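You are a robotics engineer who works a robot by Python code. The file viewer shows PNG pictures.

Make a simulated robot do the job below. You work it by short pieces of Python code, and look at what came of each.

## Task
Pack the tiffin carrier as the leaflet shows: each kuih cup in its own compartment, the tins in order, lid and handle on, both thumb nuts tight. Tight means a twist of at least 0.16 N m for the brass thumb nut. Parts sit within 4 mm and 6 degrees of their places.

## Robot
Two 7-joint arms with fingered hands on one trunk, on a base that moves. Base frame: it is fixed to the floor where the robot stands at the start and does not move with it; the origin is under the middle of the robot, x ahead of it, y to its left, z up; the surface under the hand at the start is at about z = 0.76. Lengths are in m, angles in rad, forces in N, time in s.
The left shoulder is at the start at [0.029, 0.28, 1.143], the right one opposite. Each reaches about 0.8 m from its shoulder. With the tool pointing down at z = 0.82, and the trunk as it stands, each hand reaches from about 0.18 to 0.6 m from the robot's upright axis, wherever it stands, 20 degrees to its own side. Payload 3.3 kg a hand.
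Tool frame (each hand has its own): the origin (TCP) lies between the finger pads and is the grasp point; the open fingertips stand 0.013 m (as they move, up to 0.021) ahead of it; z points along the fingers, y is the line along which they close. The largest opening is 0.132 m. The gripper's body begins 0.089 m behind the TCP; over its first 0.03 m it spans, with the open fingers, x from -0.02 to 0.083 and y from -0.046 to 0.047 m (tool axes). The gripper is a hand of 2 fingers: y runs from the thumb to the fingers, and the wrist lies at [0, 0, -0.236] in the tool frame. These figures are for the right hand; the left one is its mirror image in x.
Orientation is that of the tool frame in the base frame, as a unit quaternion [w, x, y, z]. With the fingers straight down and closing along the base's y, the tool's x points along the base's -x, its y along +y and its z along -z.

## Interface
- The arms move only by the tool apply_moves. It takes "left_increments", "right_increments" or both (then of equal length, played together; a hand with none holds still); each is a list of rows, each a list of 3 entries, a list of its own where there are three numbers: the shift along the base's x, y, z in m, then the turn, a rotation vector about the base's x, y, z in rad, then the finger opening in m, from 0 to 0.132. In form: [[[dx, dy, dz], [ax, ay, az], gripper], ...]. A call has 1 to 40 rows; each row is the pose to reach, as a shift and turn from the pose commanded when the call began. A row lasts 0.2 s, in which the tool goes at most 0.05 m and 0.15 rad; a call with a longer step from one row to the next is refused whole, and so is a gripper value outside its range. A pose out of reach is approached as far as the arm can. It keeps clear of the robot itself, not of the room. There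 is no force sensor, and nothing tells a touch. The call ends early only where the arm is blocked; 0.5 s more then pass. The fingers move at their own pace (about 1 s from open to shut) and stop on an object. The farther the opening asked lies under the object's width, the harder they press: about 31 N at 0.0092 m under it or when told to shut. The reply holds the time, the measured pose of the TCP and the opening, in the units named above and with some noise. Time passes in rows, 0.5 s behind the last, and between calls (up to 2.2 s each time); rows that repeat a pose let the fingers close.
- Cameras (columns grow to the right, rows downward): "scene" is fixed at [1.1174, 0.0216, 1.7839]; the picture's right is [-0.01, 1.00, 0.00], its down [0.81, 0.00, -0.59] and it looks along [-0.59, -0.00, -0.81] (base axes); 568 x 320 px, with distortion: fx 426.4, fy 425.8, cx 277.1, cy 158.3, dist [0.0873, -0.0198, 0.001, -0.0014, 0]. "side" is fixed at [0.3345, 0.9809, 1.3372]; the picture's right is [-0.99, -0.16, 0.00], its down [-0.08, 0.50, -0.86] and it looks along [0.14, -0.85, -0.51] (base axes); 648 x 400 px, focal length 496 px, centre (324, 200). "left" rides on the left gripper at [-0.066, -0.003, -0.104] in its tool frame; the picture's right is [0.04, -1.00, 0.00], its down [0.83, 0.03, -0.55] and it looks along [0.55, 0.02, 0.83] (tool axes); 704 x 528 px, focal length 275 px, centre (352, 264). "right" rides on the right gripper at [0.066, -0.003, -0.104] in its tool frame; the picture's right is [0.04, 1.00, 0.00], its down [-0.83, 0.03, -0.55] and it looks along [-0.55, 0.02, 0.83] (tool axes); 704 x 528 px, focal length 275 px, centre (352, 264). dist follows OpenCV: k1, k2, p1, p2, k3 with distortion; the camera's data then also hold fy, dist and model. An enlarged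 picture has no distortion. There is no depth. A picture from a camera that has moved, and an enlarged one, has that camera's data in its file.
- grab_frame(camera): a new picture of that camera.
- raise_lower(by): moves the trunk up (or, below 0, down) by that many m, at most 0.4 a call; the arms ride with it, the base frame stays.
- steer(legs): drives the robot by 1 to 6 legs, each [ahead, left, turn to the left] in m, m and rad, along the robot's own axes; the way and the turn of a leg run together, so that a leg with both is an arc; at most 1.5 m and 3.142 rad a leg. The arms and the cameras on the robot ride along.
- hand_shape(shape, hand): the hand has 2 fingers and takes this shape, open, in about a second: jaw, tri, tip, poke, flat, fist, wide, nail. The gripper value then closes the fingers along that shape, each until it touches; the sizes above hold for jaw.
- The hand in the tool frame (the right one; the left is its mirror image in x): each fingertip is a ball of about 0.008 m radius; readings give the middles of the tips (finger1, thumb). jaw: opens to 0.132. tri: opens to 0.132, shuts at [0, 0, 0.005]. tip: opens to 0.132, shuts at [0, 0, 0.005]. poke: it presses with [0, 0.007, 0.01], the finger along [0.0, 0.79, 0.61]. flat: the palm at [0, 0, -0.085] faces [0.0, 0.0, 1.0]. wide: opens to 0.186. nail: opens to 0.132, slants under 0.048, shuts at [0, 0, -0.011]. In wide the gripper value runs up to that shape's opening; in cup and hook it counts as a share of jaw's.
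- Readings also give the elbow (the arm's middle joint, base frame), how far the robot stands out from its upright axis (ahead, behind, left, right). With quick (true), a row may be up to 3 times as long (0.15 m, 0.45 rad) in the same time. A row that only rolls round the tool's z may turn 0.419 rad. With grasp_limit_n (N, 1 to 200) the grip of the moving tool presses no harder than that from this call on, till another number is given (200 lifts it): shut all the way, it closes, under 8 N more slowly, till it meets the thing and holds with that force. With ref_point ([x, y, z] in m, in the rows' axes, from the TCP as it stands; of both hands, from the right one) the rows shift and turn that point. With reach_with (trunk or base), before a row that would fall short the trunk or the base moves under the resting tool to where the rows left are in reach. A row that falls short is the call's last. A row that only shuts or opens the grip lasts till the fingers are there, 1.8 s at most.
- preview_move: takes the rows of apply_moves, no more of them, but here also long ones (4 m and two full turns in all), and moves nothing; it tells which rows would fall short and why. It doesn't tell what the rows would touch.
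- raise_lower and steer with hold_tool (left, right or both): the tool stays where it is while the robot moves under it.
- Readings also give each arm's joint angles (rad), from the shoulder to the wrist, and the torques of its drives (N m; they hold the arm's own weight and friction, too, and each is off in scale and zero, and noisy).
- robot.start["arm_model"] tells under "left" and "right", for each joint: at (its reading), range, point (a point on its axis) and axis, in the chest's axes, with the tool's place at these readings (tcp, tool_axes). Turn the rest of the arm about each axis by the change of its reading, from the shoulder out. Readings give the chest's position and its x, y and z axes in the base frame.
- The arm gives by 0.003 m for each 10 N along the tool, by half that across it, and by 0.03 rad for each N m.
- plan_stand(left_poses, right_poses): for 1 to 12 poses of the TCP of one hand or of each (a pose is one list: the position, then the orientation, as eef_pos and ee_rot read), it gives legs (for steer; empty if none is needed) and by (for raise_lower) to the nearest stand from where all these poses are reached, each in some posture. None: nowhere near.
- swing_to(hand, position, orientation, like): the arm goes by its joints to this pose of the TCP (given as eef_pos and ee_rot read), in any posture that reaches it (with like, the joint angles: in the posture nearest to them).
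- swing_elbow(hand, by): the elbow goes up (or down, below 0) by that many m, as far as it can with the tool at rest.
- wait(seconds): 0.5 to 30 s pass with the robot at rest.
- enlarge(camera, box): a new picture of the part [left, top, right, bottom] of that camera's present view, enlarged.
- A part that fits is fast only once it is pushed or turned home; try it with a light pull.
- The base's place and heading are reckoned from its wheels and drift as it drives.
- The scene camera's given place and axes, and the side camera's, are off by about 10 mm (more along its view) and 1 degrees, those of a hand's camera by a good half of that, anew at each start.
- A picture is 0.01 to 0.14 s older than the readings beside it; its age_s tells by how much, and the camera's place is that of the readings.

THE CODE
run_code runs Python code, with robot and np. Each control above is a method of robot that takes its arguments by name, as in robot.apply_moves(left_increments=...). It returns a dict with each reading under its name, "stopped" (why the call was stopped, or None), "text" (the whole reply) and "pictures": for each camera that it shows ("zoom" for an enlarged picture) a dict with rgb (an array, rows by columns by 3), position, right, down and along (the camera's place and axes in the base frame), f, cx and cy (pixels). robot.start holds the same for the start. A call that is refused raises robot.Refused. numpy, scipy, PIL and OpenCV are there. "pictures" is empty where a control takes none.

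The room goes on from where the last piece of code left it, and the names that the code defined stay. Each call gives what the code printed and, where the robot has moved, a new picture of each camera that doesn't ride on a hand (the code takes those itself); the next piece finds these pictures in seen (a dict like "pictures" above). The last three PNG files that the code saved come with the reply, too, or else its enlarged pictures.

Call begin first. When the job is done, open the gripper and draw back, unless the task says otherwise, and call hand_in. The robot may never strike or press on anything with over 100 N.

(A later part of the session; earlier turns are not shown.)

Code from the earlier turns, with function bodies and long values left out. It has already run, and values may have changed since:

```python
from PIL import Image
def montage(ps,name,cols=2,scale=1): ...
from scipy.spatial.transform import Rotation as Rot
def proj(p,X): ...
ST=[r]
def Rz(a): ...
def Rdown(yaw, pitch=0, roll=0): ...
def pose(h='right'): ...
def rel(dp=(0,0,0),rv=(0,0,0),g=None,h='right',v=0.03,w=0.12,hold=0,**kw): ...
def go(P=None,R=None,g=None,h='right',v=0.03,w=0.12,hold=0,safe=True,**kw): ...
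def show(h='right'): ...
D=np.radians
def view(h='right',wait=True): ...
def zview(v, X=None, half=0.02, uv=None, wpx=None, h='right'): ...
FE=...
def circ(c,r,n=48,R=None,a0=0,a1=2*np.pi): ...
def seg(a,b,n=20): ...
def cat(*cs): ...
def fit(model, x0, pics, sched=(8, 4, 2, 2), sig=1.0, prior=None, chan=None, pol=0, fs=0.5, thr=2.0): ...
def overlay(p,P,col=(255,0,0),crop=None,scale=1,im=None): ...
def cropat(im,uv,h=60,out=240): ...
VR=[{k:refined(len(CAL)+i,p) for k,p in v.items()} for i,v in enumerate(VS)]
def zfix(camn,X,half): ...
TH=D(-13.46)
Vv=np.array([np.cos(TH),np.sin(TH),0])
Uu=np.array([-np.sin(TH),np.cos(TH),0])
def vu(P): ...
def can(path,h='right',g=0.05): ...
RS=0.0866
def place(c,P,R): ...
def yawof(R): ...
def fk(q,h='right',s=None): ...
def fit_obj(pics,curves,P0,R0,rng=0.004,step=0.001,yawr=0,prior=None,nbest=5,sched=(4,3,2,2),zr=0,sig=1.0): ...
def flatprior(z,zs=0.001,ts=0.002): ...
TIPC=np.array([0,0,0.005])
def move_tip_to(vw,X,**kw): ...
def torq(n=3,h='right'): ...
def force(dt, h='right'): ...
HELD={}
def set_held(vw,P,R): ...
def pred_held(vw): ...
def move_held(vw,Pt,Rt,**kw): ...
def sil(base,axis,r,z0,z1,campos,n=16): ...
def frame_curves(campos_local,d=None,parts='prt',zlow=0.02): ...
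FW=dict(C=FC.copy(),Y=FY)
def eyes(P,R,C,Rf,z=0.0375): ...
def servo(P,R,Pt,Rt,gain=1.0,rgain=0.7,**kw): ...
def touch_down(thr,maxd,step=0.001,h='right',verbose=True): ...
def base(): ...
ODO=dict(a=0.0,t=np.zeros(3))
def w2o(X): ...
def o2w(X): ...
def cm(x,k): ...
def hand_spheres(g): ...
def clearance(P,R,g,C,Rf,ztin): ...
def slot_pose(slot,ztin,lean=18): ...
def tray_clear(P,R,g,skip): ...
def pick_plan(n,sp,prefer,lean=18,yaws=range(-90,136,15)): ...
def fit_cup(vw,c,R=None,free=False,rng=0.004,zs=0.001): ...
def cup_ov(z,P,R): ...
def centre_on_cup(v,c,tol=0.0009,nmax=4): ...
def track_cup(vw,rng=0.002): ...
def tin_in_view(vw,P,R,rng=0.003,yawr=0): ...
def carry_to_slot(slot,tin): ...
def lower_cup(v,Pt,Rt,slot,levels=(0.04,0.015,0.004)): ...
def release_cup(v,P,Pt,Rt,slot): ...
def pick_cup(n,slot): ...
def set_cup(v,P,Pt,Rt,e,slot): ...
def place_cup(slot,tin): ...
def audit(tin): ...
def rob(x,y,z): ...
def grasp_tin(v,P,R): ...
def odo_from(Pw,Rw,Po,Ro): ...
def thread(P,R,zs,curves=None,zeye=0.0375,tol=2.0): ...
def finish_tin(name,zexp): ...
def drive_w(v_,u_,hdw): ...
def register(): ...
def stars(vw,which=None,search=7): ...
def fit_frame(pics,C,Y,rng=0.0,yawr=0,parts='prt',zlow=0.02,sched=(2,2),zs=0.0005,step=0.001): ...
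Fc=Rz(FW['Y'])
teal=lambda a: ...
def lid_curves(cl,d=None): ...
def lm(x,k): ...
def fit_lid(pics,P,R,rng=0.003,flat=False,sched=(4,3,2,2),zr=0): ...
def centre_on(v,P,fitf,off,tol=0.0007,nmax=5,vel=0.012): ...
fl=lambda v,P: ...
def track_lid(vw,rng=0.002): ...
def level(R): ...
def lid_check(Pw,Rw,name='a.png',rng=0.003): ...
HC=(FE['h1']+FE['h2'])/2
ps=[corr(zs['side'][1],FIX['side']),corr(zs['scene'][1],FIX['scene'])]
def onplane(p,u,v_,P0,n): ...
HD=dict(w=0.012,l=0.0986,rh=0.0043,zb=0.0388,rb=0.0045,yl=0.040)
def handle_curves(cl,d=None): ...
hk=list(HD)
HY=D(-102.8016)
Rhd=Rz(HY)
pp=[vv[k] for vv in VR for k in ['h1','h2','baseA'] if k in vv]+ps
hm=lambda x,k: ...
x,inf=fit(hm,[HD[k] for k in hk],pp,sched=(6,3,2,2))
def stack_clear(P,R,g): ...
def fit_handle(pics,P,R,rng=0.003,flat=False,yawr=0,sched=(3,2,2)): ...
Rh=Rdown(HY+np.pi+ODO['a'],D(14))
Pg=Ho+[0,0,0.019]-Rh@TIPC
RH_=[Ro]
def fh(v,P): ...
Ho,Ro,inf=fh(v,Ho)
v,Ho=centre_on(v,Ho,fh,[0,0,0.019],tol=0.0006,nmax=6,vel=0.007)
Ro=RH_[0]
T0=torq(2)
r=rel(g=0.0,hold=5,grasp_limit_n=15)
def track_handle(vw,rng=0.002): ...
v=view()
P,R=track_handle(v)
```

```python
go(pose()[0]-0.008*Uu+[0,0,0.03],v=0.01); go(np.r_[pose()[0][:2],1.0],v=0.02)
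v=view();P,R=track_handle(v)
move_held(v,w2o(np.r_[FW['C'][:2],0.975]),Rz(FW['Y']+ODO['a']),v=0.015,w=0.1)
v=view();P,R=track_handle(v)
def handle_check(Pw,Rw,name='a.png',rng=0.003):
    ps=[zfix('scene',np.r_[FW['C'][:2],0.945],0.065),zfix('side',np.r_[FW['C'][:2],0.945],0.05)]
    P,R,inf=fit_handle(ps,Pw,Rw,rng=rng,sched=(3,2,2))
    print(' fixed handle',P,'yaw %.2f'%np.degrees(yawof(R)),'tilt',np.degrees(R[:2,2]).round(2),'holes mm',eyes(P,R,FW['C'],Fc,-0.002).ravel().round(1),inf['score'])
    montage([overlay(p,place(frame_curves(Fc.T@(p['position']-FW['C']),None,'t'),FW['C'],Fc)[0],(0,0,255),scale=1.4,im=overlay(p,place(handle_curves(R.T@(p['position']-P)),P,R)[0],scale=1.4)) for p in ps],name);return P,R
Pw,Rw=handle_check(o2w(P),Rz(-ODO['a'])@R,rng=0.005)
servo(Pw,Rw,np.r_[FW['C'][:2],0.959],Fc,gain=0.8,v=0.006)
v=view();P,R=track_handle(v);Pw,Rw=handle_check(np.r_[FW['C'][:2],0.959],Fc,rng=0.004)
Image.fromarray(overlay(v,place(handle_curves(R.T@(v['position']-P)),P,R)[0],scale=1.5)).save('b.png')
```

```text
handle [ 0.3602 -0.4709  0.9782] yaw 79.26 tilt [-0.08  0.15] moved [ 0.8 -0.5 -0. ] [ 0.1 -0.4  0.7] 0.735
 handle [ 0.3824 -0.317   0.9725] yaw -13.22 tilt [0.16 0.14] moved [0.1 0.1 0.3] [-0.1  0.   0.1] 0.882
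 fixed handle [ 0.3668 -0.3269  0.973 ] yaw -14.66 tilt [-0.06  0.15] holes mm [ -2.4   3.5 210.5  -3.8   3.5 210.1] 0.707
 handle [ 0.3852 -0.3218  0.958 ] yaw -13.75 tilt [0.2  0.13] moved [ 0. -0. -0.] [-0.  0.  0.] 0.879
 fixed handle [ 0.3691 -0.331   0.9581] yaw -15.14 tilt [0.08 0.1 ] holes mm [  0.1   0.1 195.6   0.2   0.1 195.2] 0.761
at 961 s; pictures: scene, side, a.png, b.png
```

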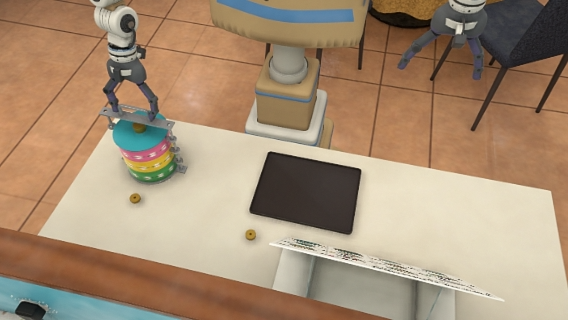

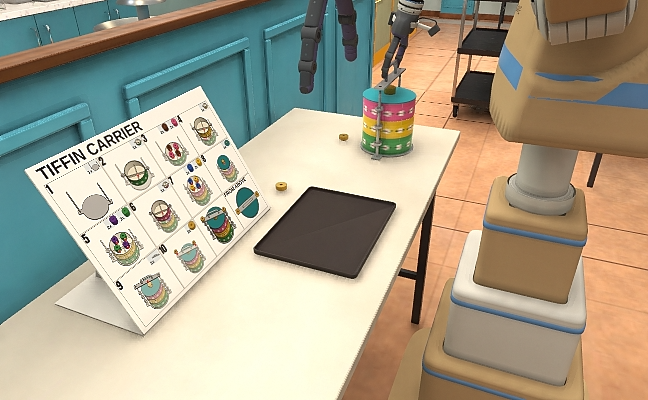

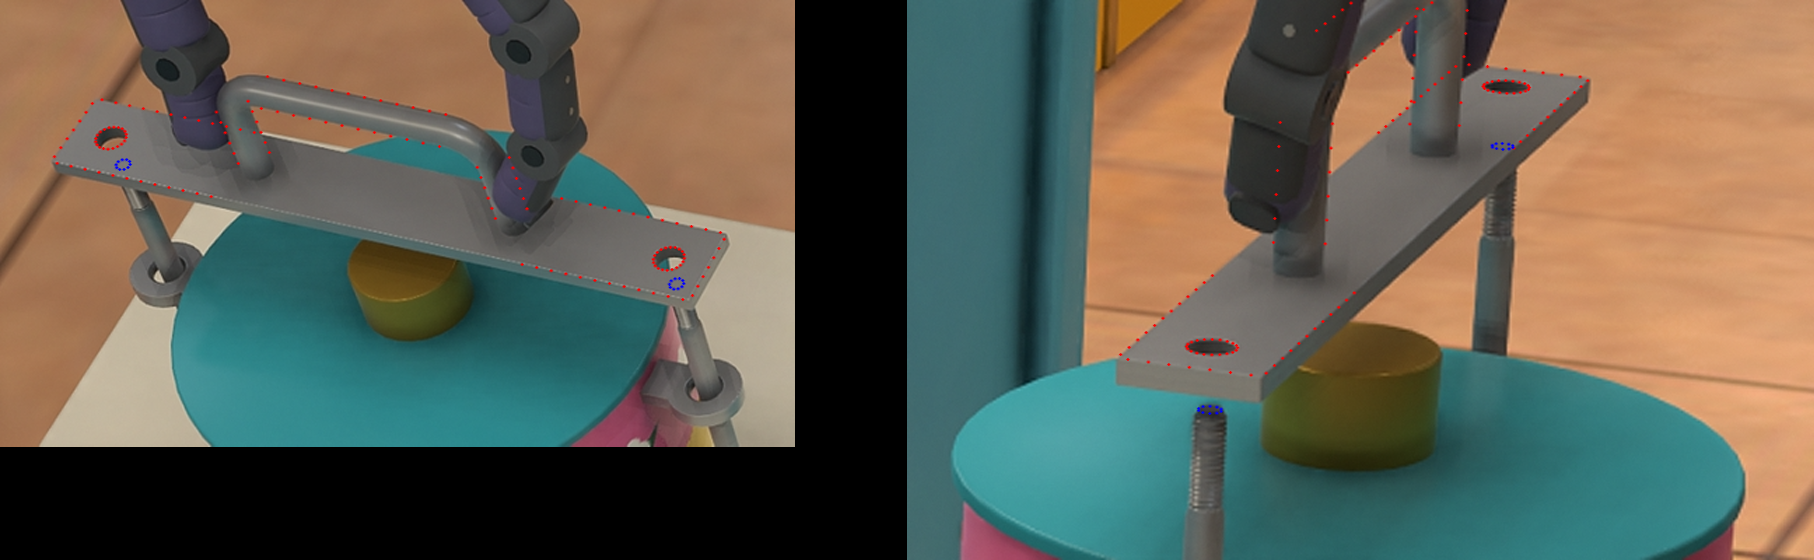

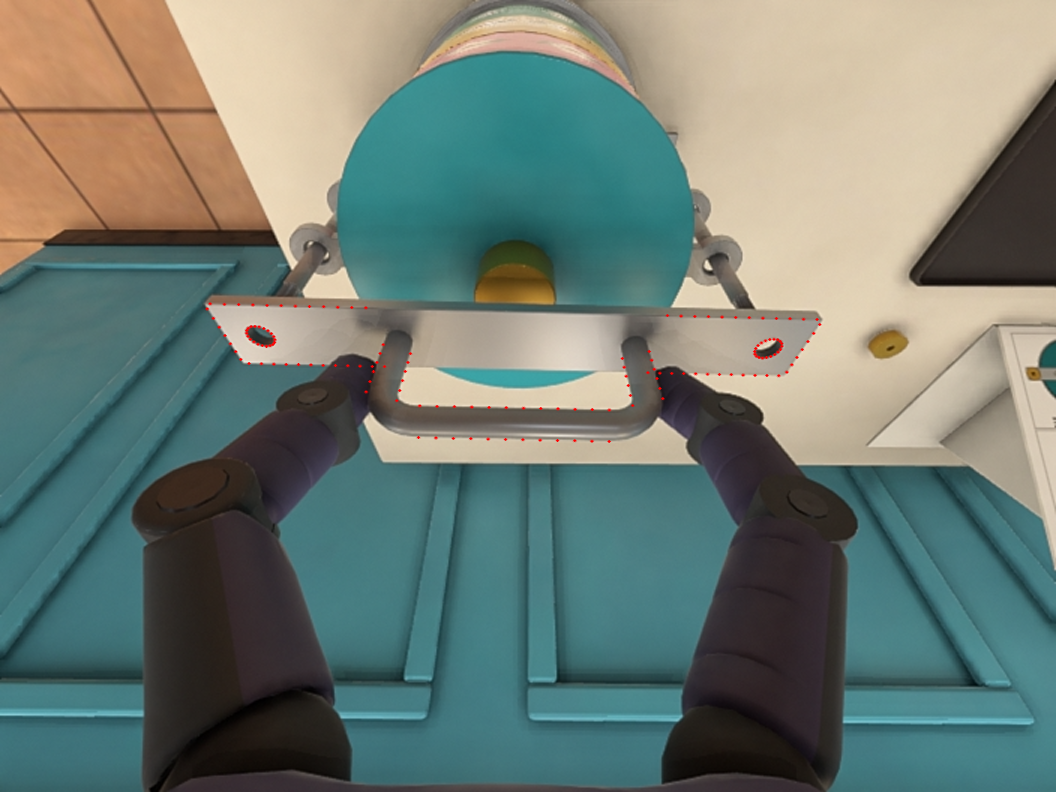

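```python
odo_from(Pw,Rw,P,R)
T0=torq();ok=True
for zt in [0.954,0.951,0.948,0.944,0.940]:
    servo(Pw,Rw,np.r_[FW['C'][:2],zt],Fc,gain=0.35,rgain=0.25,v=0.003)
    F=force(torq(2)-T0);print('F',F.round(1),end='');Pw,Rw=handle_check(np.r_[FW['C'][:2],zt],Fc)
    if F[2]>1.2 or np.linalg.norm(eyes(Pw,Rw,FW['C'],Fc,-0.002)[:,:2],axis=1).max()>1.9: ok=False;print('halt');break
if ok:
    ok=touch_down(1.5,0.007);Pw,Rw=handle_check(np.r_[FW['C'][:2],0.9365],Fc)
```

```text
odo 1.39 [0.0082 0.0002 0.    ]
F [ 0.1  0.  -0.4] fixed handle [ 0.3685 -0.3304  0.955 ] yaw -15.14 tilt [0.1 0.1] holes mm [ -0.6   0.6 192.5  -0.5   0.6 192.1] 0.76
F [ 0.1 -0.1 -0.3] fixed handle [ 0.3688 -0.331   0.9513] yaw -15.14 tilt [0.03 0.13] holes mm [ -0.1   0.1 188.8  -0.    0.1 188.4] 0.769
F [ 0.1 -0.1 -0.1] fixed handle [ 0.3693 -0.3318  0.9474] yaw -15.12 tilt [-0.01  0.15] holes mm [  0.6  -0.5 184.9   0.6  -0.5 184.5] 0.763
F [ 0.2 -0.  -0.4] fixed handle [ 0.3683 -0.3313  0.9436] yaw -15.13 tilt [-0.02  0.16] holes mm [ -0.5  -0.4 181.2  -0.5  -0.4 180.7] 0.71
F [ 0.3 -0.1 -0.7] fixed handle [ 0.3697 -0.3303  0.9395] yaw -15.12 tilt [0.07 0.12] holes mm [  0.5   1.  177.    0.5   1.  176.6] 0.7
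  down 0.0010 z 0.9633 F [-0.05  0.08  0.1 ]
  down 0.0020 z 0.9631 F [0.01 0.01 0.16]
  down 0.0030 z 0.9615 F [-0.27 -0.36  2.16]
 fixed handle [ 0.3685 -0.3305  0.9373] yaw -15.10 tilt [0.1  0.07] holes mm [ -0.6   0.4 174.8  -0.6   0.4 174.5] 0.673
at 978 s; pictures: scene, side, a.png
```

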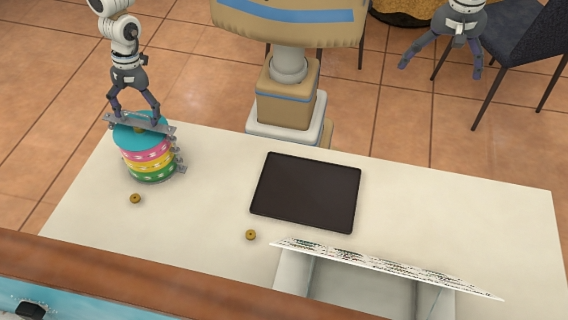

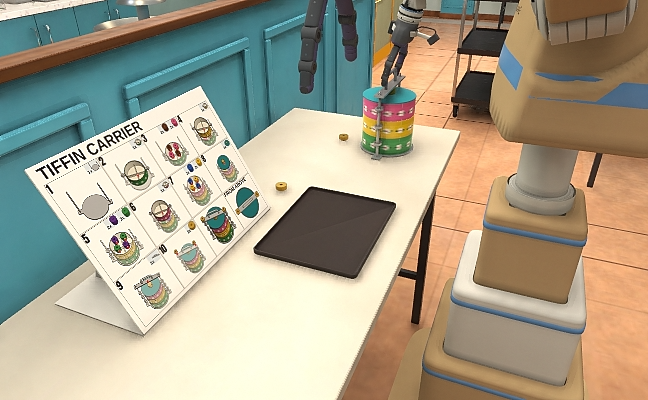

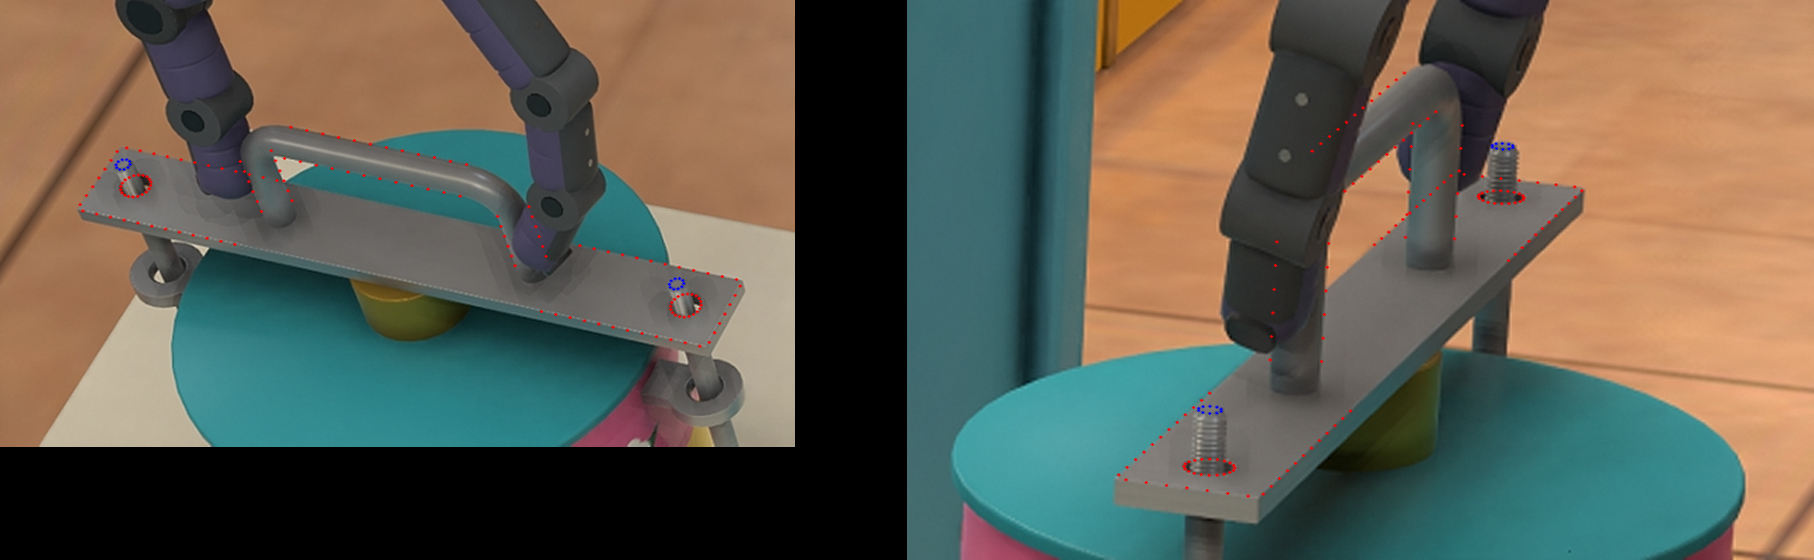

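```python
rel(g=0.102,hold=4); rel([0,0,0.06],v=0.012)
Pw,Rw=handle_check(np.r_[FW['C'][:2],0.937],Fc); HANDW=Pw.copy()
N1=w2o(FE['nut1']); print(vu(FE['nut1']),vu(FE['nut2']))
n1z=[zfix('scene',FE['nut1'],0.02),zfix('side',FE['nut1'],0.02)];n2z=[zfix('scene',FE['nut2'],0.02),zfix('side',FE['nut2'],0.02)]
montage([cropat(np.asarray(p['rgb']).astype(np.uint8),proj(p,X-[0,0,0.006])[0],50,500) for ps_,X in ((n1z,FE['nut1']),(n2z,FE['nut2'])) for p in ps_],'b.png',cols=4)
```

```text
fixed handle [ 0.3685 -0.3307  0.9373] yaw -15.07 tilt [-0.06  0.03] holes mm [ -0.4   0.3 174.7  -0.6   0.3 174.6] 0.754
[ 0.5647 -0.2339] [0.597  0.0991]
at 982 s; pictures: scene, side, a.png, b.png
```

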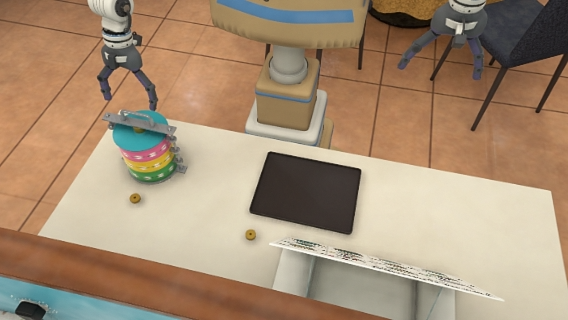

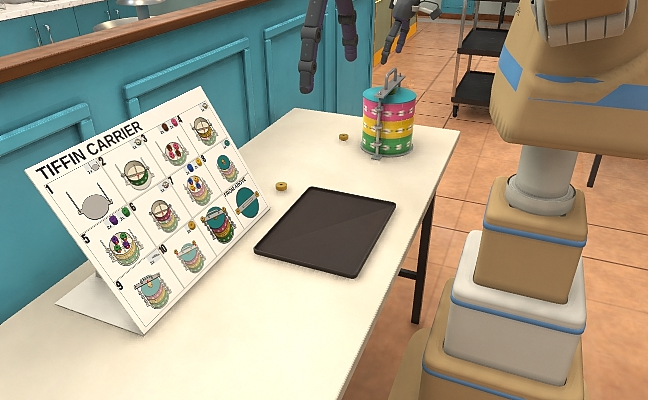

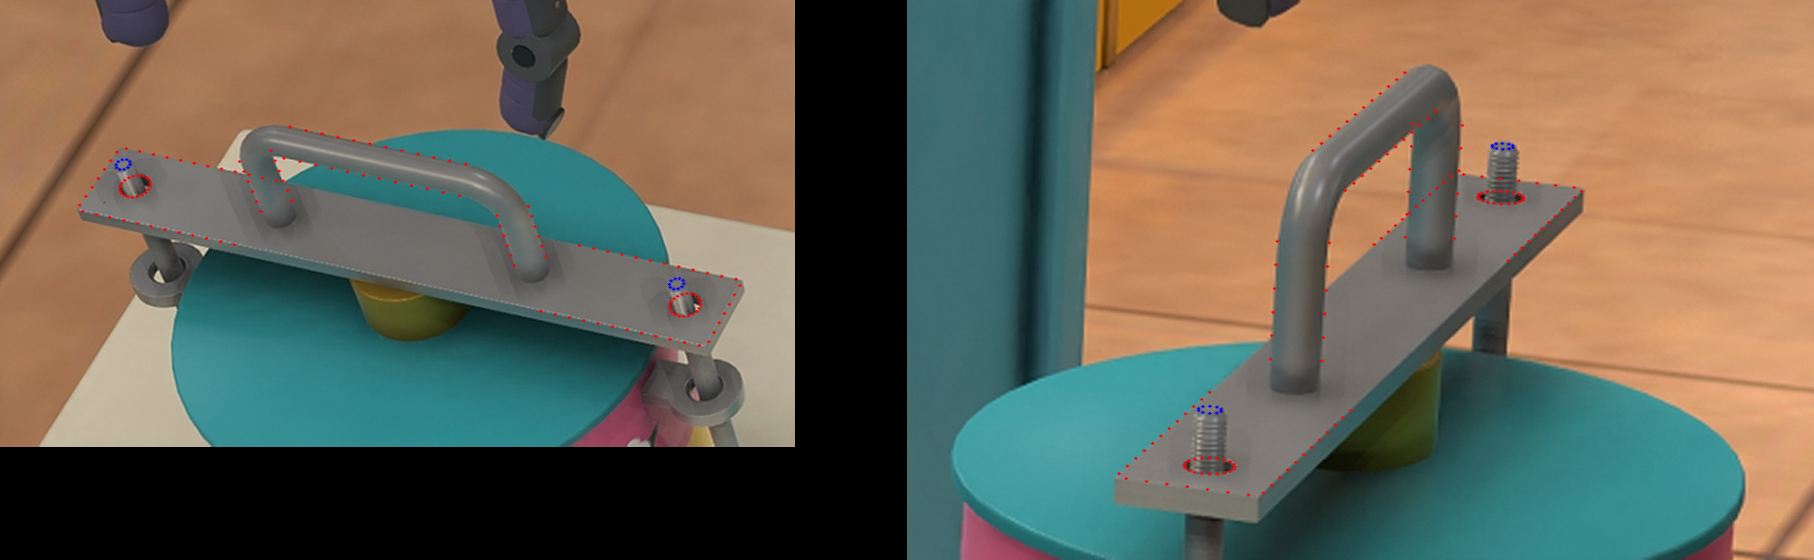

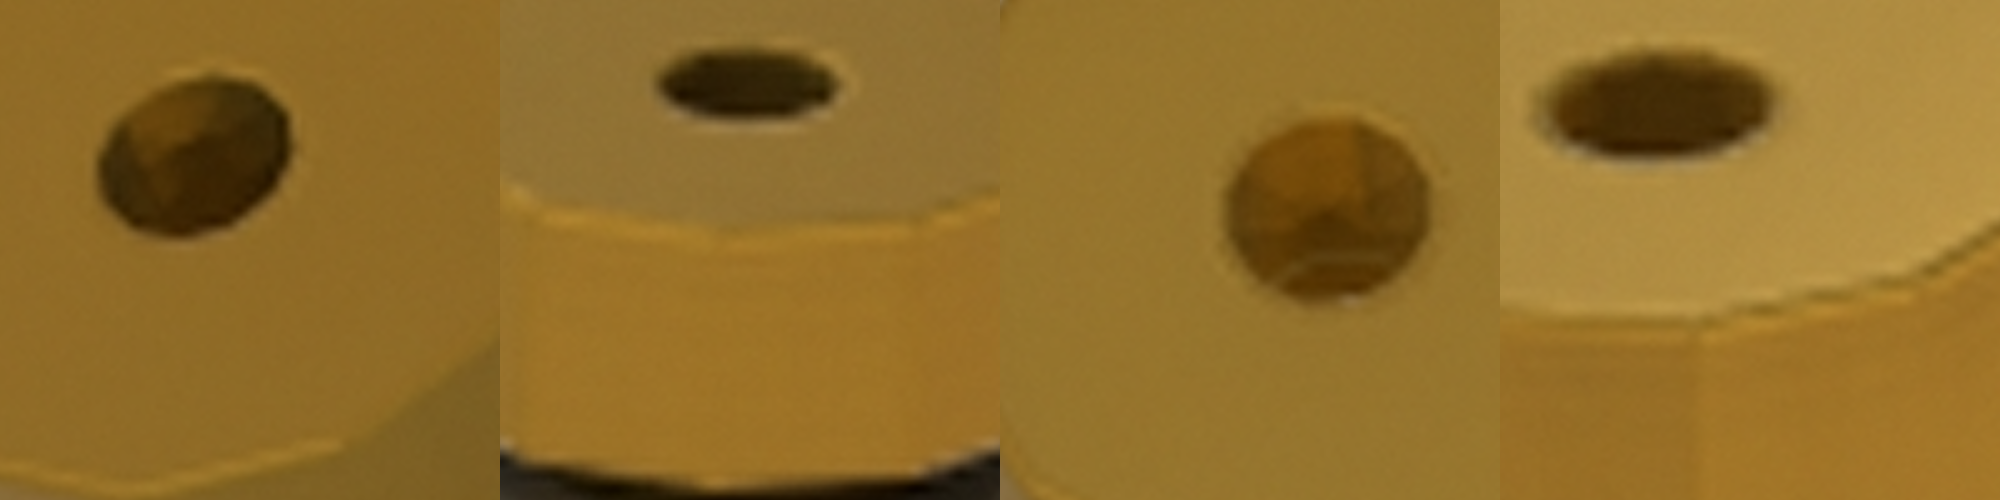

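```python
NUT=dict(R=0.0135,h=0.010,rh=0.0033)
def nut_curves(cl,d=None,sides=True):
    # origin: middle of the top face; corners at multiples of 30 deg; flats face 15+30k deg
    d=d or NUT;cs=[circ([0,0,0],d['rh'],20)]
    V=np.array([[np.cos(a),np.sin(a),0] for a in np.arange(13)*np.pi/6])*d['R']
    for k in range(12):
        a,b=V[k],V[k+1];m=(a+b)/2
        cs.append(seg(a+(b-a)*0.2,a+(b-a)*0.8,4))
        if sides and (cl-m)[:2]@m[:2]/np.linalg.norm(m)>0.25*np.linalg.norm((cl-m)[:2]): cs.append(seg(a+(b-a)*0.2-[0,0,d['h']],a+(b-a)*0.8-[0,0,d['h']],4))
    return cat(*cs)
def fit_nut(pics,P,R,rng=0.002,flat=False,search_yaw=False,sched=(5,3,2),zs=0.001,sig=1.2,step=0.0005,zr=0):
    best=None
    for y in (np.arange(0,30,5) if search_yaw else [0]):
        R1=R@Rz(D(y));cs=[nut_curves(R1.T@(p['position']-P)) for p in pics]
        Pn,Rn_,inf=fit_obj(pics,lambda k:cs[k],P,R1,rng=rng,step=step,zr=zr,prior=(lambda x:flatprior(P[2],zs)(x)*2) if flat else None,sched=sched,nbest=3,sig=sig)
        if best is None or inf['score']>best[2]['score']: best=(Pn,Rn_,inf)
    return best
def nut_ov(p,P,R,scale=1,col=(255,0,0)): return overlay(p,place(nut_curves(R.T@(p['position']-P)),P,R)[0],col,scale=scale)
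pp=[VR[i]['nut1'] for i in (0,1,3,4,5,6,7,8)]+n1z
Pn,Rn1,inf=fit_nut(pp[:8],FE['nut1'],np.eye(3),rng=0.0005,flat=True,search_yaw=True,sched=(8,5,3));print(Pn,np.degrees(yawof(Rn1)),inf)
nk=list(NUT)
def nm_(x,k):
    R=Rz(x[3]);cl=Rn1.T@(pp[k]['position']-Pn);return place(nut_curves(cl,dict(zip(nk,x[4:]))),x[:3],R)
x,inf=fit(nm_,np.r_[Pn,yawof(Rn1),[NUT[k] for k in nk]],pp,sched=(10,6,3,2));print(x,inf)
NUT.update(zip(nk,x[4:]));NW={'nut1':(x[:3].copy(),Rz(x[3]))}
Pn2,Rn2,inf=fit_nut(n2z,np.r_[FE['nut2'][:2],x[2]],np.eye(3),rng=0.003,flat=True,search_yaw=True,sched=(8,5,3));print(Pn2,np.degrees(yawof(Rn2)),inf);NW['nut2']=(Pn2,Rn2)
montage([nut_ov(p,*NW['nut1']) for p in n1z]+[nut_ov(p,*NW['nut2']) for p in n2z],'a.png')
```

```text
[ 0.4948 -0.3589  0.7743] 4.828223125023882 {'n': 658, 'med': 0.9980821335875394, 'inl': 0.5, 'tot': 684, 'score': 0.829}
[ 0.4947 -0.3589  0.774   0.0419  0.0139  0.01    0.0033] {'n': 815, 'med': 0.3173670827976697, 'inl': 0.8588957055214724, 'tot': 860}
[ 0.6055 -0.0396  0.7742] 16.387386164135595 {'n': 178, 'med': 0.46897627667986574, 'inl': 0.8089887640449438, 'tot': 176, 'score': 0.893}
at 982 s; pictures: a.png
```

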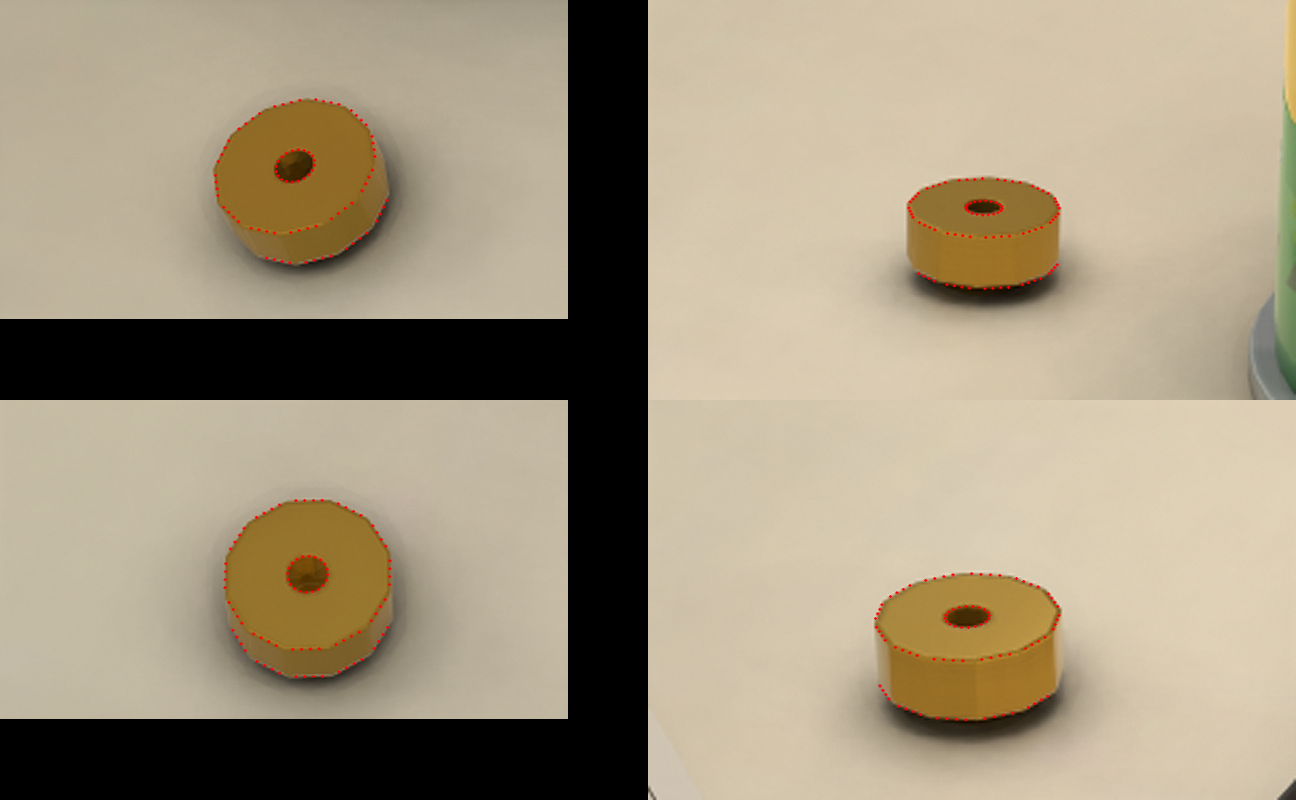

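```python
def handle_clear(P,R,g):
    C=w2o(HANDW);Rf=Rz(FW['Y']+ODO['a']);S=hand_spheres(g);X=(S[:,:3]@R.T+P-C)@Rf;r=S[:,3]
    t=np.linspace(0,np.pi/2,8);half=np.vstack([np.c_[0*t,0*t+0.04,np.linspace(0,0.025,8)],np.c_[0*t,0.03+0.01*np.cos(t),0.025+0.01*np.sin(t)],np.c_[0*t,np.linspace(0,0.03,8),0*t+0.035]])
    L=np.vstack([half,half*[1,-1,1]])
    return float((np.linalg.norm(X[:,None]-L[None],axis=2).min(1)-r-0.0045).min())
def stud(s): return FW['C']+Fc@np.array([0,(-1 if s=='A' else 1)*RS,0.1863])
FYo=FW['Y']+ODO['a']
for zt in [0.961,0.9513]:
    for g in [0.027,0.038]:
        print(zt,g,[(a,round(1000*handle_clear(w2o(np.r_[stud('A')[:2],zt+0.002]),Rdown(FYo+D(90+a)),g),1)) for a in (0,30,45,55,60,65,70,75,90)])
No=w2o(NW['nut1'][0])
for y in [167.4,137.4]:
    Rh=Rdown(D(y)+ODO['a']);print(y,np.min([np.r_[stack_clear(No+[0,0,dz],Rh,0.04),handle_clear(No+[0,0,dz],Rh,0.04)] for dz in np.arange(0,0.25,0.005)],0))
go(rob(0.40,-0.30,1.04),Rdown(D(30)),g=0.04)
drive_w(0.095,0.07,TH)
Rh=Rdown(D(167.4)+ODO['a'])
print(can([(rob(0.42,-0.30,1.03),Rdown(D(100))),(np.r_[No[:2],1.02],Rh),(No,Rh),(np.r_[No[:2],1.0],Rh)]))
```

```text
0.961 0.027 [(0, 38.4), (30, 26.9), (45, 18.3), (55, 12.7), (60, 10.2), (65, 7.8), (70, 5.8), (75, 4.2), (90, 2.8)]
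0.961 0.038 [(0, 40.9), (30, 27.9), (45, 18.6), (55, 12.3), (60, 9.3), (65, 6.5), (70, 3.9), (75, 1.8), (90, -0.3)]
0.9513 0.027 [(0, 38.4), (30, 25.3), (45, 16.3), (55, 10.4), (60, 7.6), (65, 5.0), (70, 2.6), (75, 0.8), (90, -1.5)]
0.9513 0.038 [(0, 40.9), (30, 26.5), (45, 16.7), (55, 10.1), (60, 6.8), (65, 3.7), (70, 0.7), (75, -1.8), (90, -4.6)]
167.4 [0.1009 0.1033 0.0143 0.0701]
137.4 [0.0971 0.0896 0.0199 0.0701]
base v,u [0.1003 0.0739] hd -11.86
every row is in reach
at 986 s; pictures: scene, side
```

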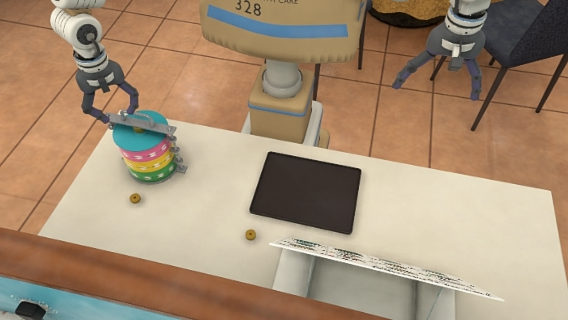

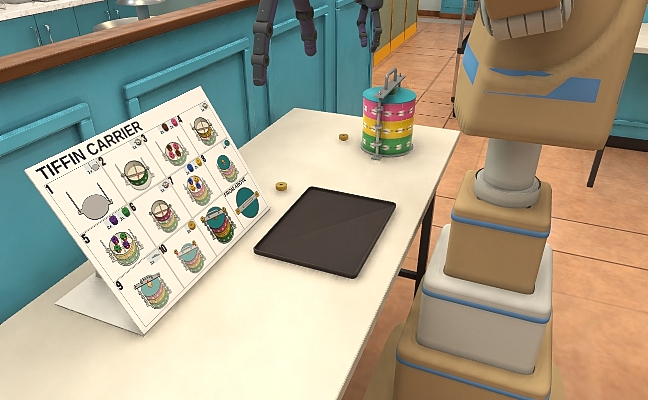

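```python
def arm_clear():
    _,_,pts,_=fk(ST[0]['right_joint angles']);s=np.linspace(0,1,20)[:,None]
    L=np.vstack([pts[3]+(pts[4]-pts[3])*s,pts[4]+(pts[5]-pts[4])*s])
    H=w2o(HANDW)+np.linspace(-0.045,0.045,9)[:,None]*(Rz(FYo)[:,1])+[0,0,0.04]
    return float(np.linalg.norm(L[:,None]-H[None],axis=2).min())
Rh=Rdown(D(137.4)+ODO['a'])
go(np.r_[No[:2],1.02],Rh,w=0.14); go(np.r_[No[:2],0.88],Rh,v=0.02);print(arm_clear())
def nut_view(vw,P,R,half=0.02,**kw):
    z=zview(vw,P-R[:,2]*0.004,half);Pn,Rn_,inf=fit_nut([z],P,R,**kw);return Pn,Rn_,inf,z
v=view();No,Rno,inf,z=nut_view(v,No,Rz(ODO['a'])@NW['nut1'][1],rng=0.005,flat=True);print(No,(No-w2o(NW['nut1'][0]))*1000,np.degrees(yawof(Rno)),inf)
montage([nut_ov(z,No,Rno),v],'a.png');show()
```

```text
0.18968950281095043
[ 0.5107 -0.3458  0.7742] [-0.788   0.8185  0.2468] 3.8757384327209485 {'n': 91, 'med': 0.22444867387112533, 'inl': 0.9120879120879121, 'tot': 88, 'score': 0.892}
right t 992.1 p [ 0.51   -0.3468  0.8812] yaw 138.78 z [-0.0007 -0.0019 -1.    ] g 0.0394 q [1.714, 0.459, -2.189, 1.274, -1.059, 0.269, -1.78]
at 992 s; pictures: scene, side, a.png
```

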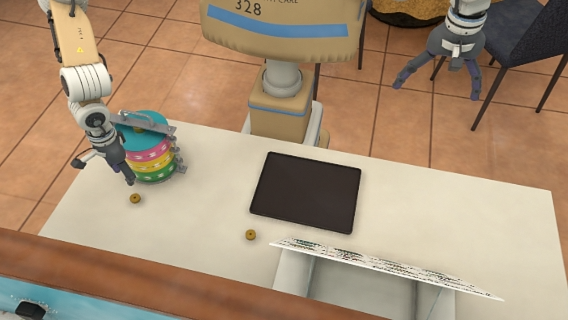

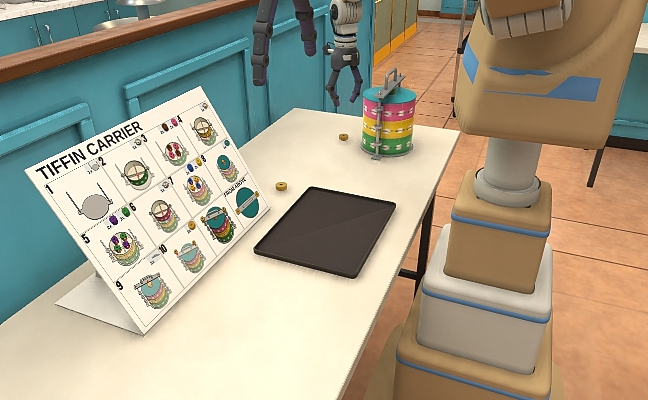

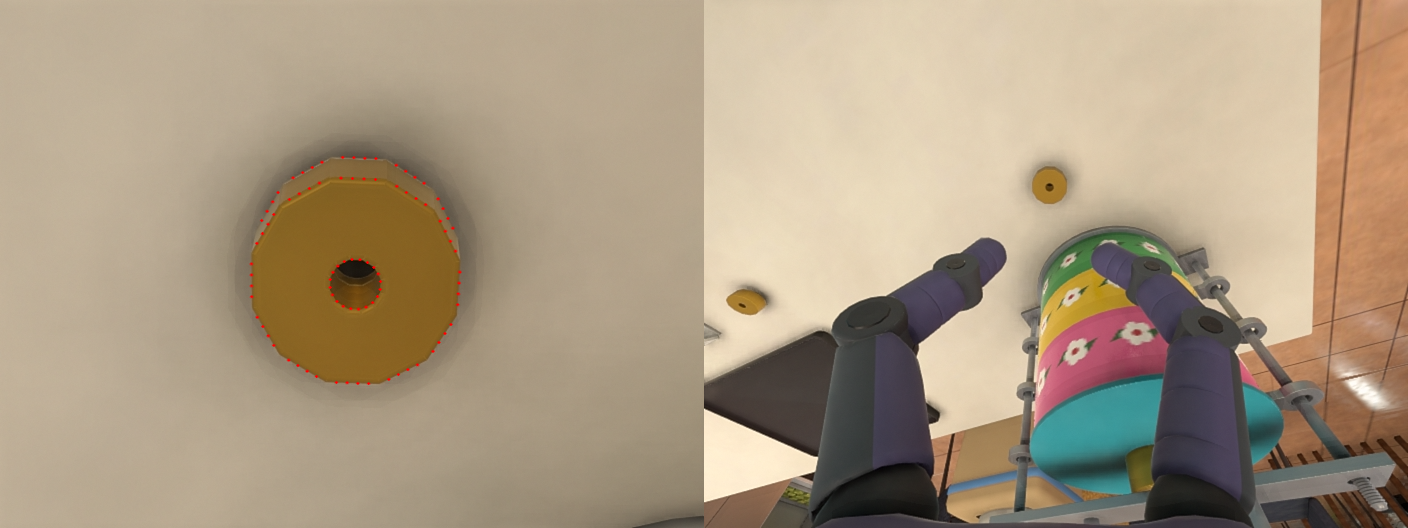

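```python
RN=[Rno]
def fn(v,P):
    P,R,inf,z=nut_view(v,P,Rz(yawof(RN[0])),rng=0.003,flat=True);RN[0]=R;return P,R,inf
def track_nut(vw,rng=0.0015):
    P,R=pred_held(vw);Pn,Rn_,inf,z=nut_view(vw,P,R,rng=rng);set_held(vw,Pn,Rn_)
    print(' nut',Pn,'yaw %.1f'%np.degrees(yawof(Rn_)),'tilt',np.degrees(Rn_[:2,2]).round(1),'in hand mm',(HELD['t']*1000).round(1),'turned',np.degrees(Rot.from_matrix(R.T@Rn_).as_rotvec()).round(1),inf['score']);return Pn,Rn_,z
def pick_nut(v,No):
    move_tip_to(v,No+[0,0,0.012],v=0.012); v=view();No,Rno,inf=fn(v,No); print('arm',arm_clear())
    dy=(yawof(RN[0])+D(15)-yawof(v['R'])+D(15))%D(30)-D(15); print('yaw fix',np.degrees(dy))
    if abs(dy)>D(1): rel(rv=[0,0,dy]); v=view();No,Rno,inf=fn(v,No)
    v,No=centre_on(v,No,fn,[0,0,-0.0015],tol=0.0006,nmax=6,vel=0.005)
    T0=torq(2);touch_down(1.0,0.005,0.0007);v=view();No,Rno,inf=fn(v,No);print('touch',(v['P']+v['R']@TIPC-No)*1000)
    rel([0,0,0.0008]);v=view();No,Rno,inf=fn(v,No);print('ready',(v['P']+v['R']@TIPC-No)*1000,force(torq(2)-T0))
    set_held(v,No,Rno)
    r=rel(g=0.0,hold=4,grasp_limit_n=15); print(r['right_gripper_width'],r['right_fingertips'])
    v=view();P,R,z1=track_nut(v);im1=nut_ov(z1,P,R)
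    rel([0,0,0.012],v=0.004);v=view();P,R,z=track_nut(v)
    montage([im1,nut_ov(z,P,R),zfix('side',o2w(P),0.03),zfix('scene',o2w(P),0.03)],'a.png');return v,P,R
v,P,R=pick_nut(v,No)
```

```text
arm 0.13651042079055492
yaw fix 0.1259553306158596
 e [-1.9  1.4  0.2] 0.811
 e [-0.5  0.4  0.6] 0.82
  down 0.0007 z 0.7754 F [ 0.01  0.   -0.31]
  down 0.0014 z 0.7746 F [ 0.01  0.07 -0.02]
  down 0.0021 z 0.7746 F [-0.01  0.02 -0.02]
  down 0.0028 z 0.7744 F [0.22 0.03 0.95]
  down 0.0035 z 0.7747 F [-0.9  -0.04  3.71]
touch [-0.1033  0.0826 -3.7282]
ready [-0.4537  0.1338 -3.3949] [-0.1328  0.1579  0.5352]
0.0226 [[0.0007, 0.0201, 0.0048], [0.0006, -0.017, 0.0043]]
 nut [ 0.5107 -0.3465  0.7743] yaw 6.8 tilt [-0.1 -0.1] in hand mm [0.6 1.4 0.7] turned [-0.1  0.1  2.9] 0.728
 nut [ 0.51   -0.3483  0.7847] yaw 6.7 tilt [ 0.1 -0.1] in hand mm [0.6 1.4 0.7] turned [-0.   0.2 -0.1] 0.78
at 1013 s; pictures: scene, side, a.png
```

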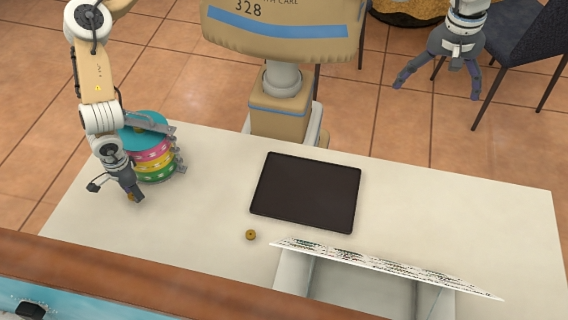

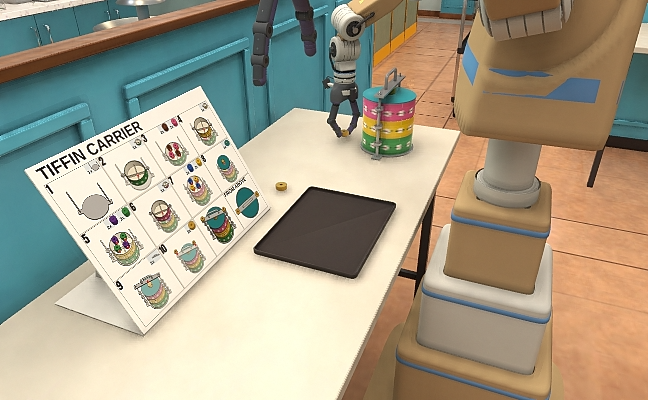

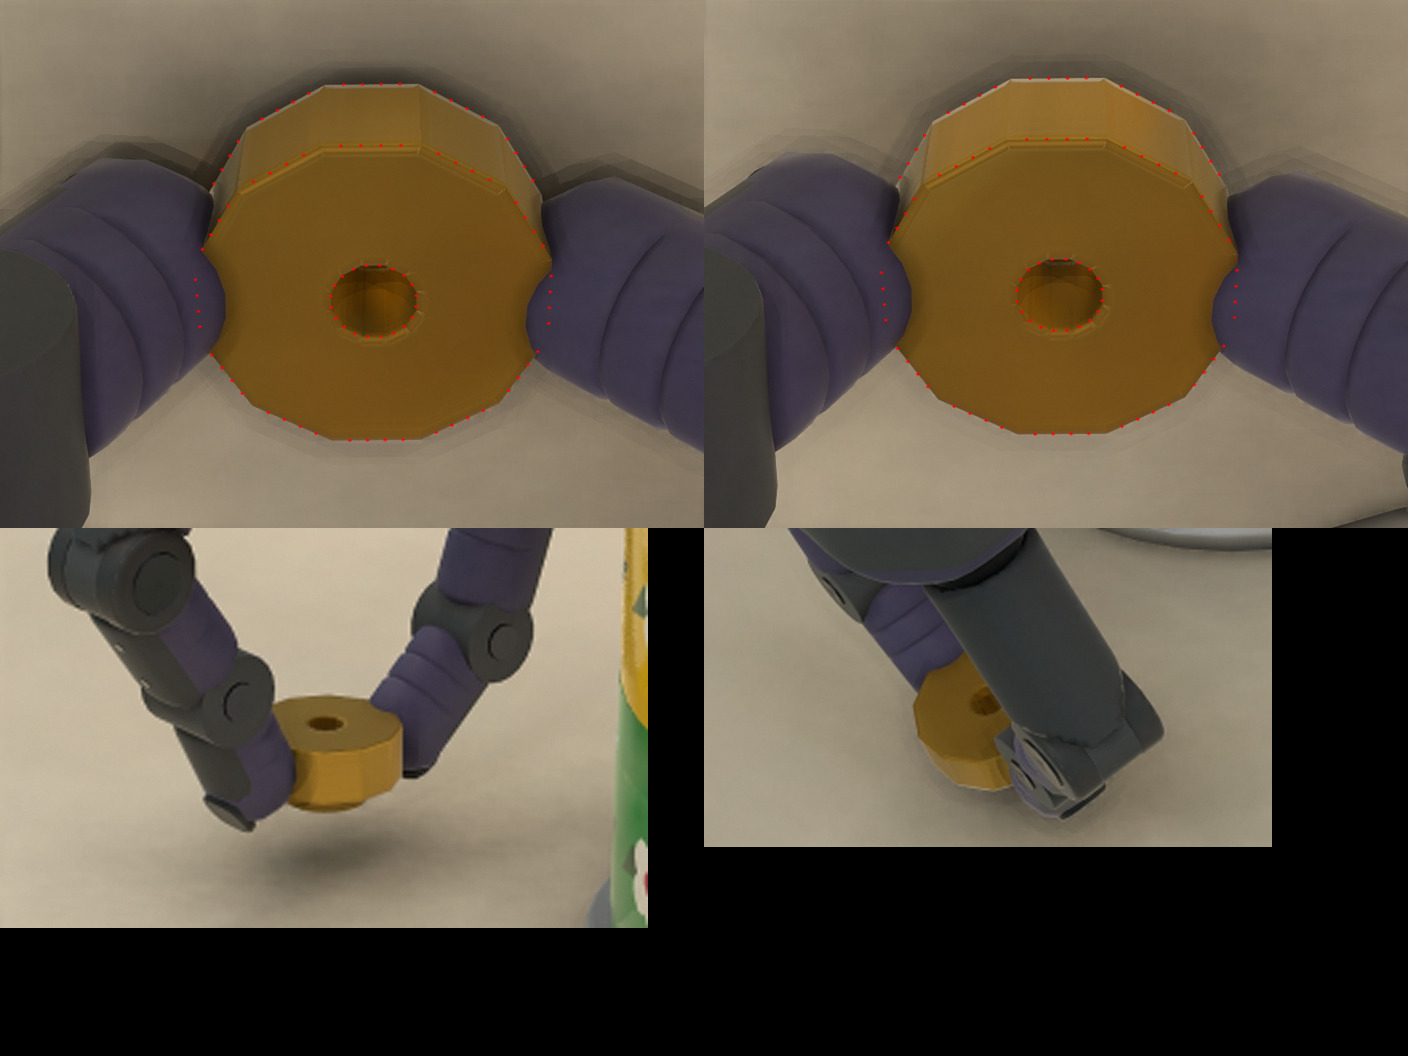

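```python
go(np.r_[pose()[0][:2]+0.004*Vv[:2],0.90],v=0.015); go(np.r_[pose()[0][:2],1.01],v=0.02)
drive_w(0.04,0.02,TH)
v=view();P,R,z=track_nut(v)
def stud_curves(cl):
    return cat(circ([0,0,0],0.002,16),sil(np.zeros(3),np.array([0,0,1.]),0.0029,-0.008,-0.0015,cl,8))
def fixed_pair(X,half=0.022): return [zfix('scene',X,half),zfix('side',X,half)]
STUD={}
for s in 'AB':
    ps=fixed_pair(stud(s),0.015);cs=[stud_curves(p['position']-stud(s)) for p in ps]
    X,_,inf=fit_obj(ps,lambda k:cs[k],stud(s),np.eye(3),rng=0.001,step=0.0003,prior=lambda x:np.r_[x[3:]*1e4,(x[2]-0.947)/0.0005],sched=(4,3,2),sig=1.5);STUD[s]=X;print(s,X,(X-stud(s))*1000,inf)
    if s=='A': ims=[overlay(p,c[0]+X) for p,c in zip(ps,cs)]
Rstart=Rdown(FW['Y']+ODO['a']+D(148))
def nut_to(v,Xo,Rtool=None,**kw):
    Rt=v['R'] if Rtool is None else Rtool
    return rel(Xo-Rt@HELD['t']-v['P'],Rot.from_matrix(Rt@v['R'].T).as_rotvec(),**kw)
nut_to(v,w2o(STUD['A'])+[0,0,0.06],Rstart,v=0.015); v=view()
nut_to(v,w2o(STUD['A'])+[0,0,0.023],None,v=0.008); v=view();P,R,z=track_nut(v)
def nut_check(Pw,Rw,s,rng=0.003,name='a.png',flat=False,zr=0):
    ps=fixed_pair(STUD[s]+[0,0,0.008]);P,R,inf=fit_nut(ps,Pw,Rw,rng=rng,flat=flat,sched=(4,3,2),zr=zr)
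    b=P-R[:,2]*0.014
    print(' fixed nut top',P,'yaw %.1f'%np.degrees(yawof(R)),'tilt',np.degrees(R[:2,2]).round(1),'bottom-stud mm',((b-STUD[s])*1000).round(2),inf['score'])
    if name: montage([overlay(p,stud_curves(p['position']-STUD[s])[0]+STUD[s],(0,0,255),scale=1.3,im=nut_ov(p,P,R,1.3)) for p in ps],name)
    return P,R
Pw,Rw=nut_check(o2w(P),Rz(-ODO['a'])@R,'A',rng=0.005); montage(ims+[nut_ov(z,P,R),v],'b.png')
```

```text
base v,u [0.0459 0.0237] hd -12.03
 nut [ 0.4466 -0.3833  1.0099] yaw 7.0 tilt [ 0.8 -1. ] in hand mm [0.7 1.4 0.8] turned [0.9 0.6 0.3] 0.749
A [ 0.3461 -0.415   0.9473] [-0.2116 -0.2885  0.3312] {'n': 58, 'med': 0.6623166302261795, 'inl': 0.8620689655172413, 'tot': 64, 'score': 0.583}
B [ 0.3915 -0.2476  0.9477] [-0.0066 -0.1244  0.6682] {'n': 52, 'med': 0.39116411070813617, 'inl': 0.8269230769230769, 'tot': 64, 'score': 0.398}
Traceback (most recent call last):
  File "code89", line 17, in <module>
    nut_to(v,w2o(STUD['A'])+[0,0,0.06],Rstart,v=0.015); v=view()
    ~~~~~~^^^^^^^^^^^^^^^^^^^^^^^^^^^^^^^^^^^^^^^^^^^^
TypeError: nut_to() got multiple values for argument 'v'
at 1019 s; pictures: scene, side, 2972_zoom.png, 2973_zoom.png, 2974_zoom.png
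```

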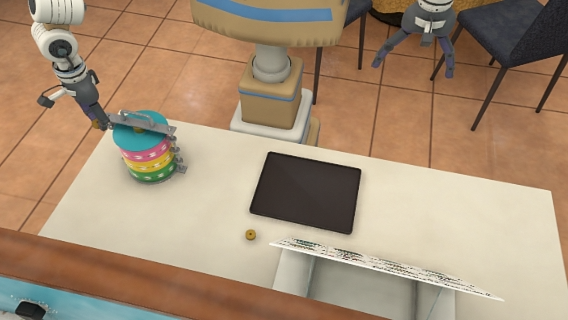

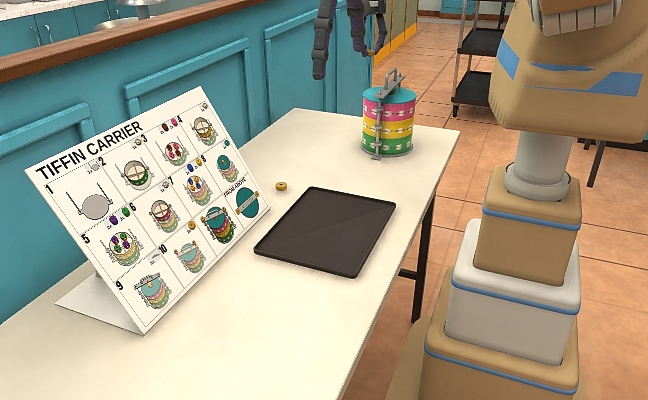

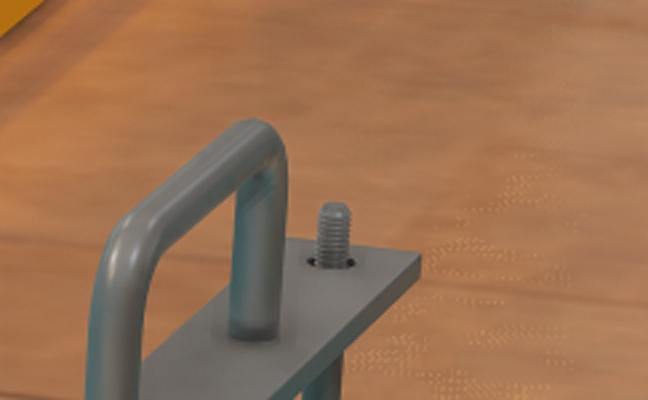

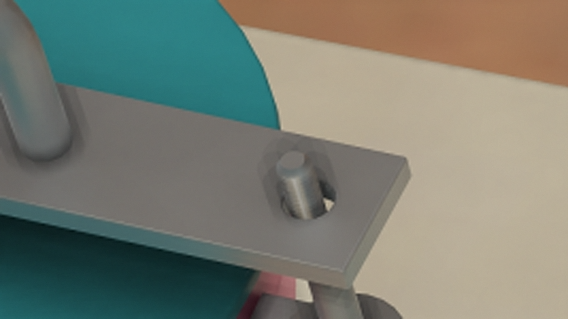

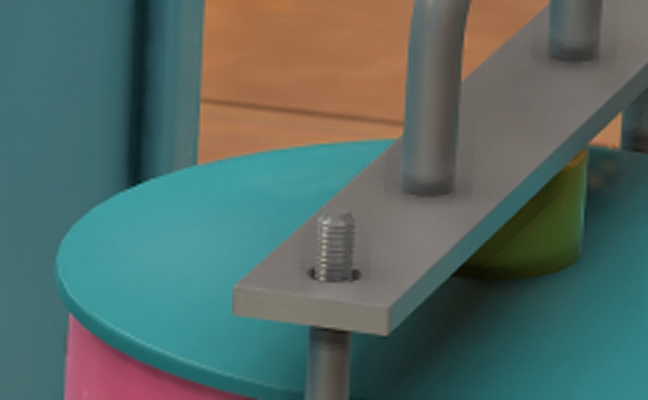

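```python
def nut_to(vw,Xo,Rtool=None,**kw):
    Rt=vw['R'] if Rtool is None else Rtool
    return rel(Xo-Rt@HELD['t']-vw['P'],Rot.from_matrix(Rt@vw['R'].T).as_rotvec(),**kw)
nut_to(v,w2o(STUD['A'])+[0,0,0.06],Rstart,v=0.015); v=view()
nut_to(v,w2o(STUD['A'])+[0,0,0.023],None,v=0.008); v=view();P,R,z=track_nut(v)
def nut_check(Pw,Rw,s,rng=0.003,name='a.png',flat=False,zr=0):
    ps=fixed_pair(STUD[s]+[0,0,0.008]);P,R,inf=fit_nut(ps,Pw,Rw,rng=rng,flat=flat,sched=(4,3,2),zr=zr)
    b=P-R[:,2]*0.014
    print(' fixed nut top',P,'yaw %.1f'%np.degrees(yawof(R)),'tilt',np.degrees(R[:2,2]).round(1),'bottom-stud mm',((b-STUD[s])*1000).round(2),inf['score'])
    if name: montage([overlay(p,stud_curves(p['position']-STUD[s])[0]+STUD[s],(0,0,255),scale=1.3,im=nut_ov(p,P,R,1.3)) for p in ps],name)
    return P,R
Pw,Rw=nut_check(o2w(P),Rz(-ODO['a'])@R,'A',rng=0.005); montage([nut_ov(z,P,R),v],'b.png'); show()
```

```text
nut [ 0.3646 -0.4057  0.9688] yaw 2.6 tilt [ 0.8 -1. ] in hand mm [0.6 1.4 1. ] turned [0.2 0.2 0.1] 0.742
 fixed nut top [ 0.3483 -0.4156  0.9691] yaw 4.0 tilt [-0.2 -0.1] bottom-stud mm [ 2.21 -0.53  7.72] 0.442
right t 1023.3 p [ 0.3645 -0.4038  0.9692] yaw 134.35 z [ 0.0011 -0.0026 -1.    ] g 0.0221 q [2.011, 0.771, -2.143, 1.803, -1.243, 0.227, -1.567]
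at 1023 s; pictures: scene, side, a.png, b.png
```

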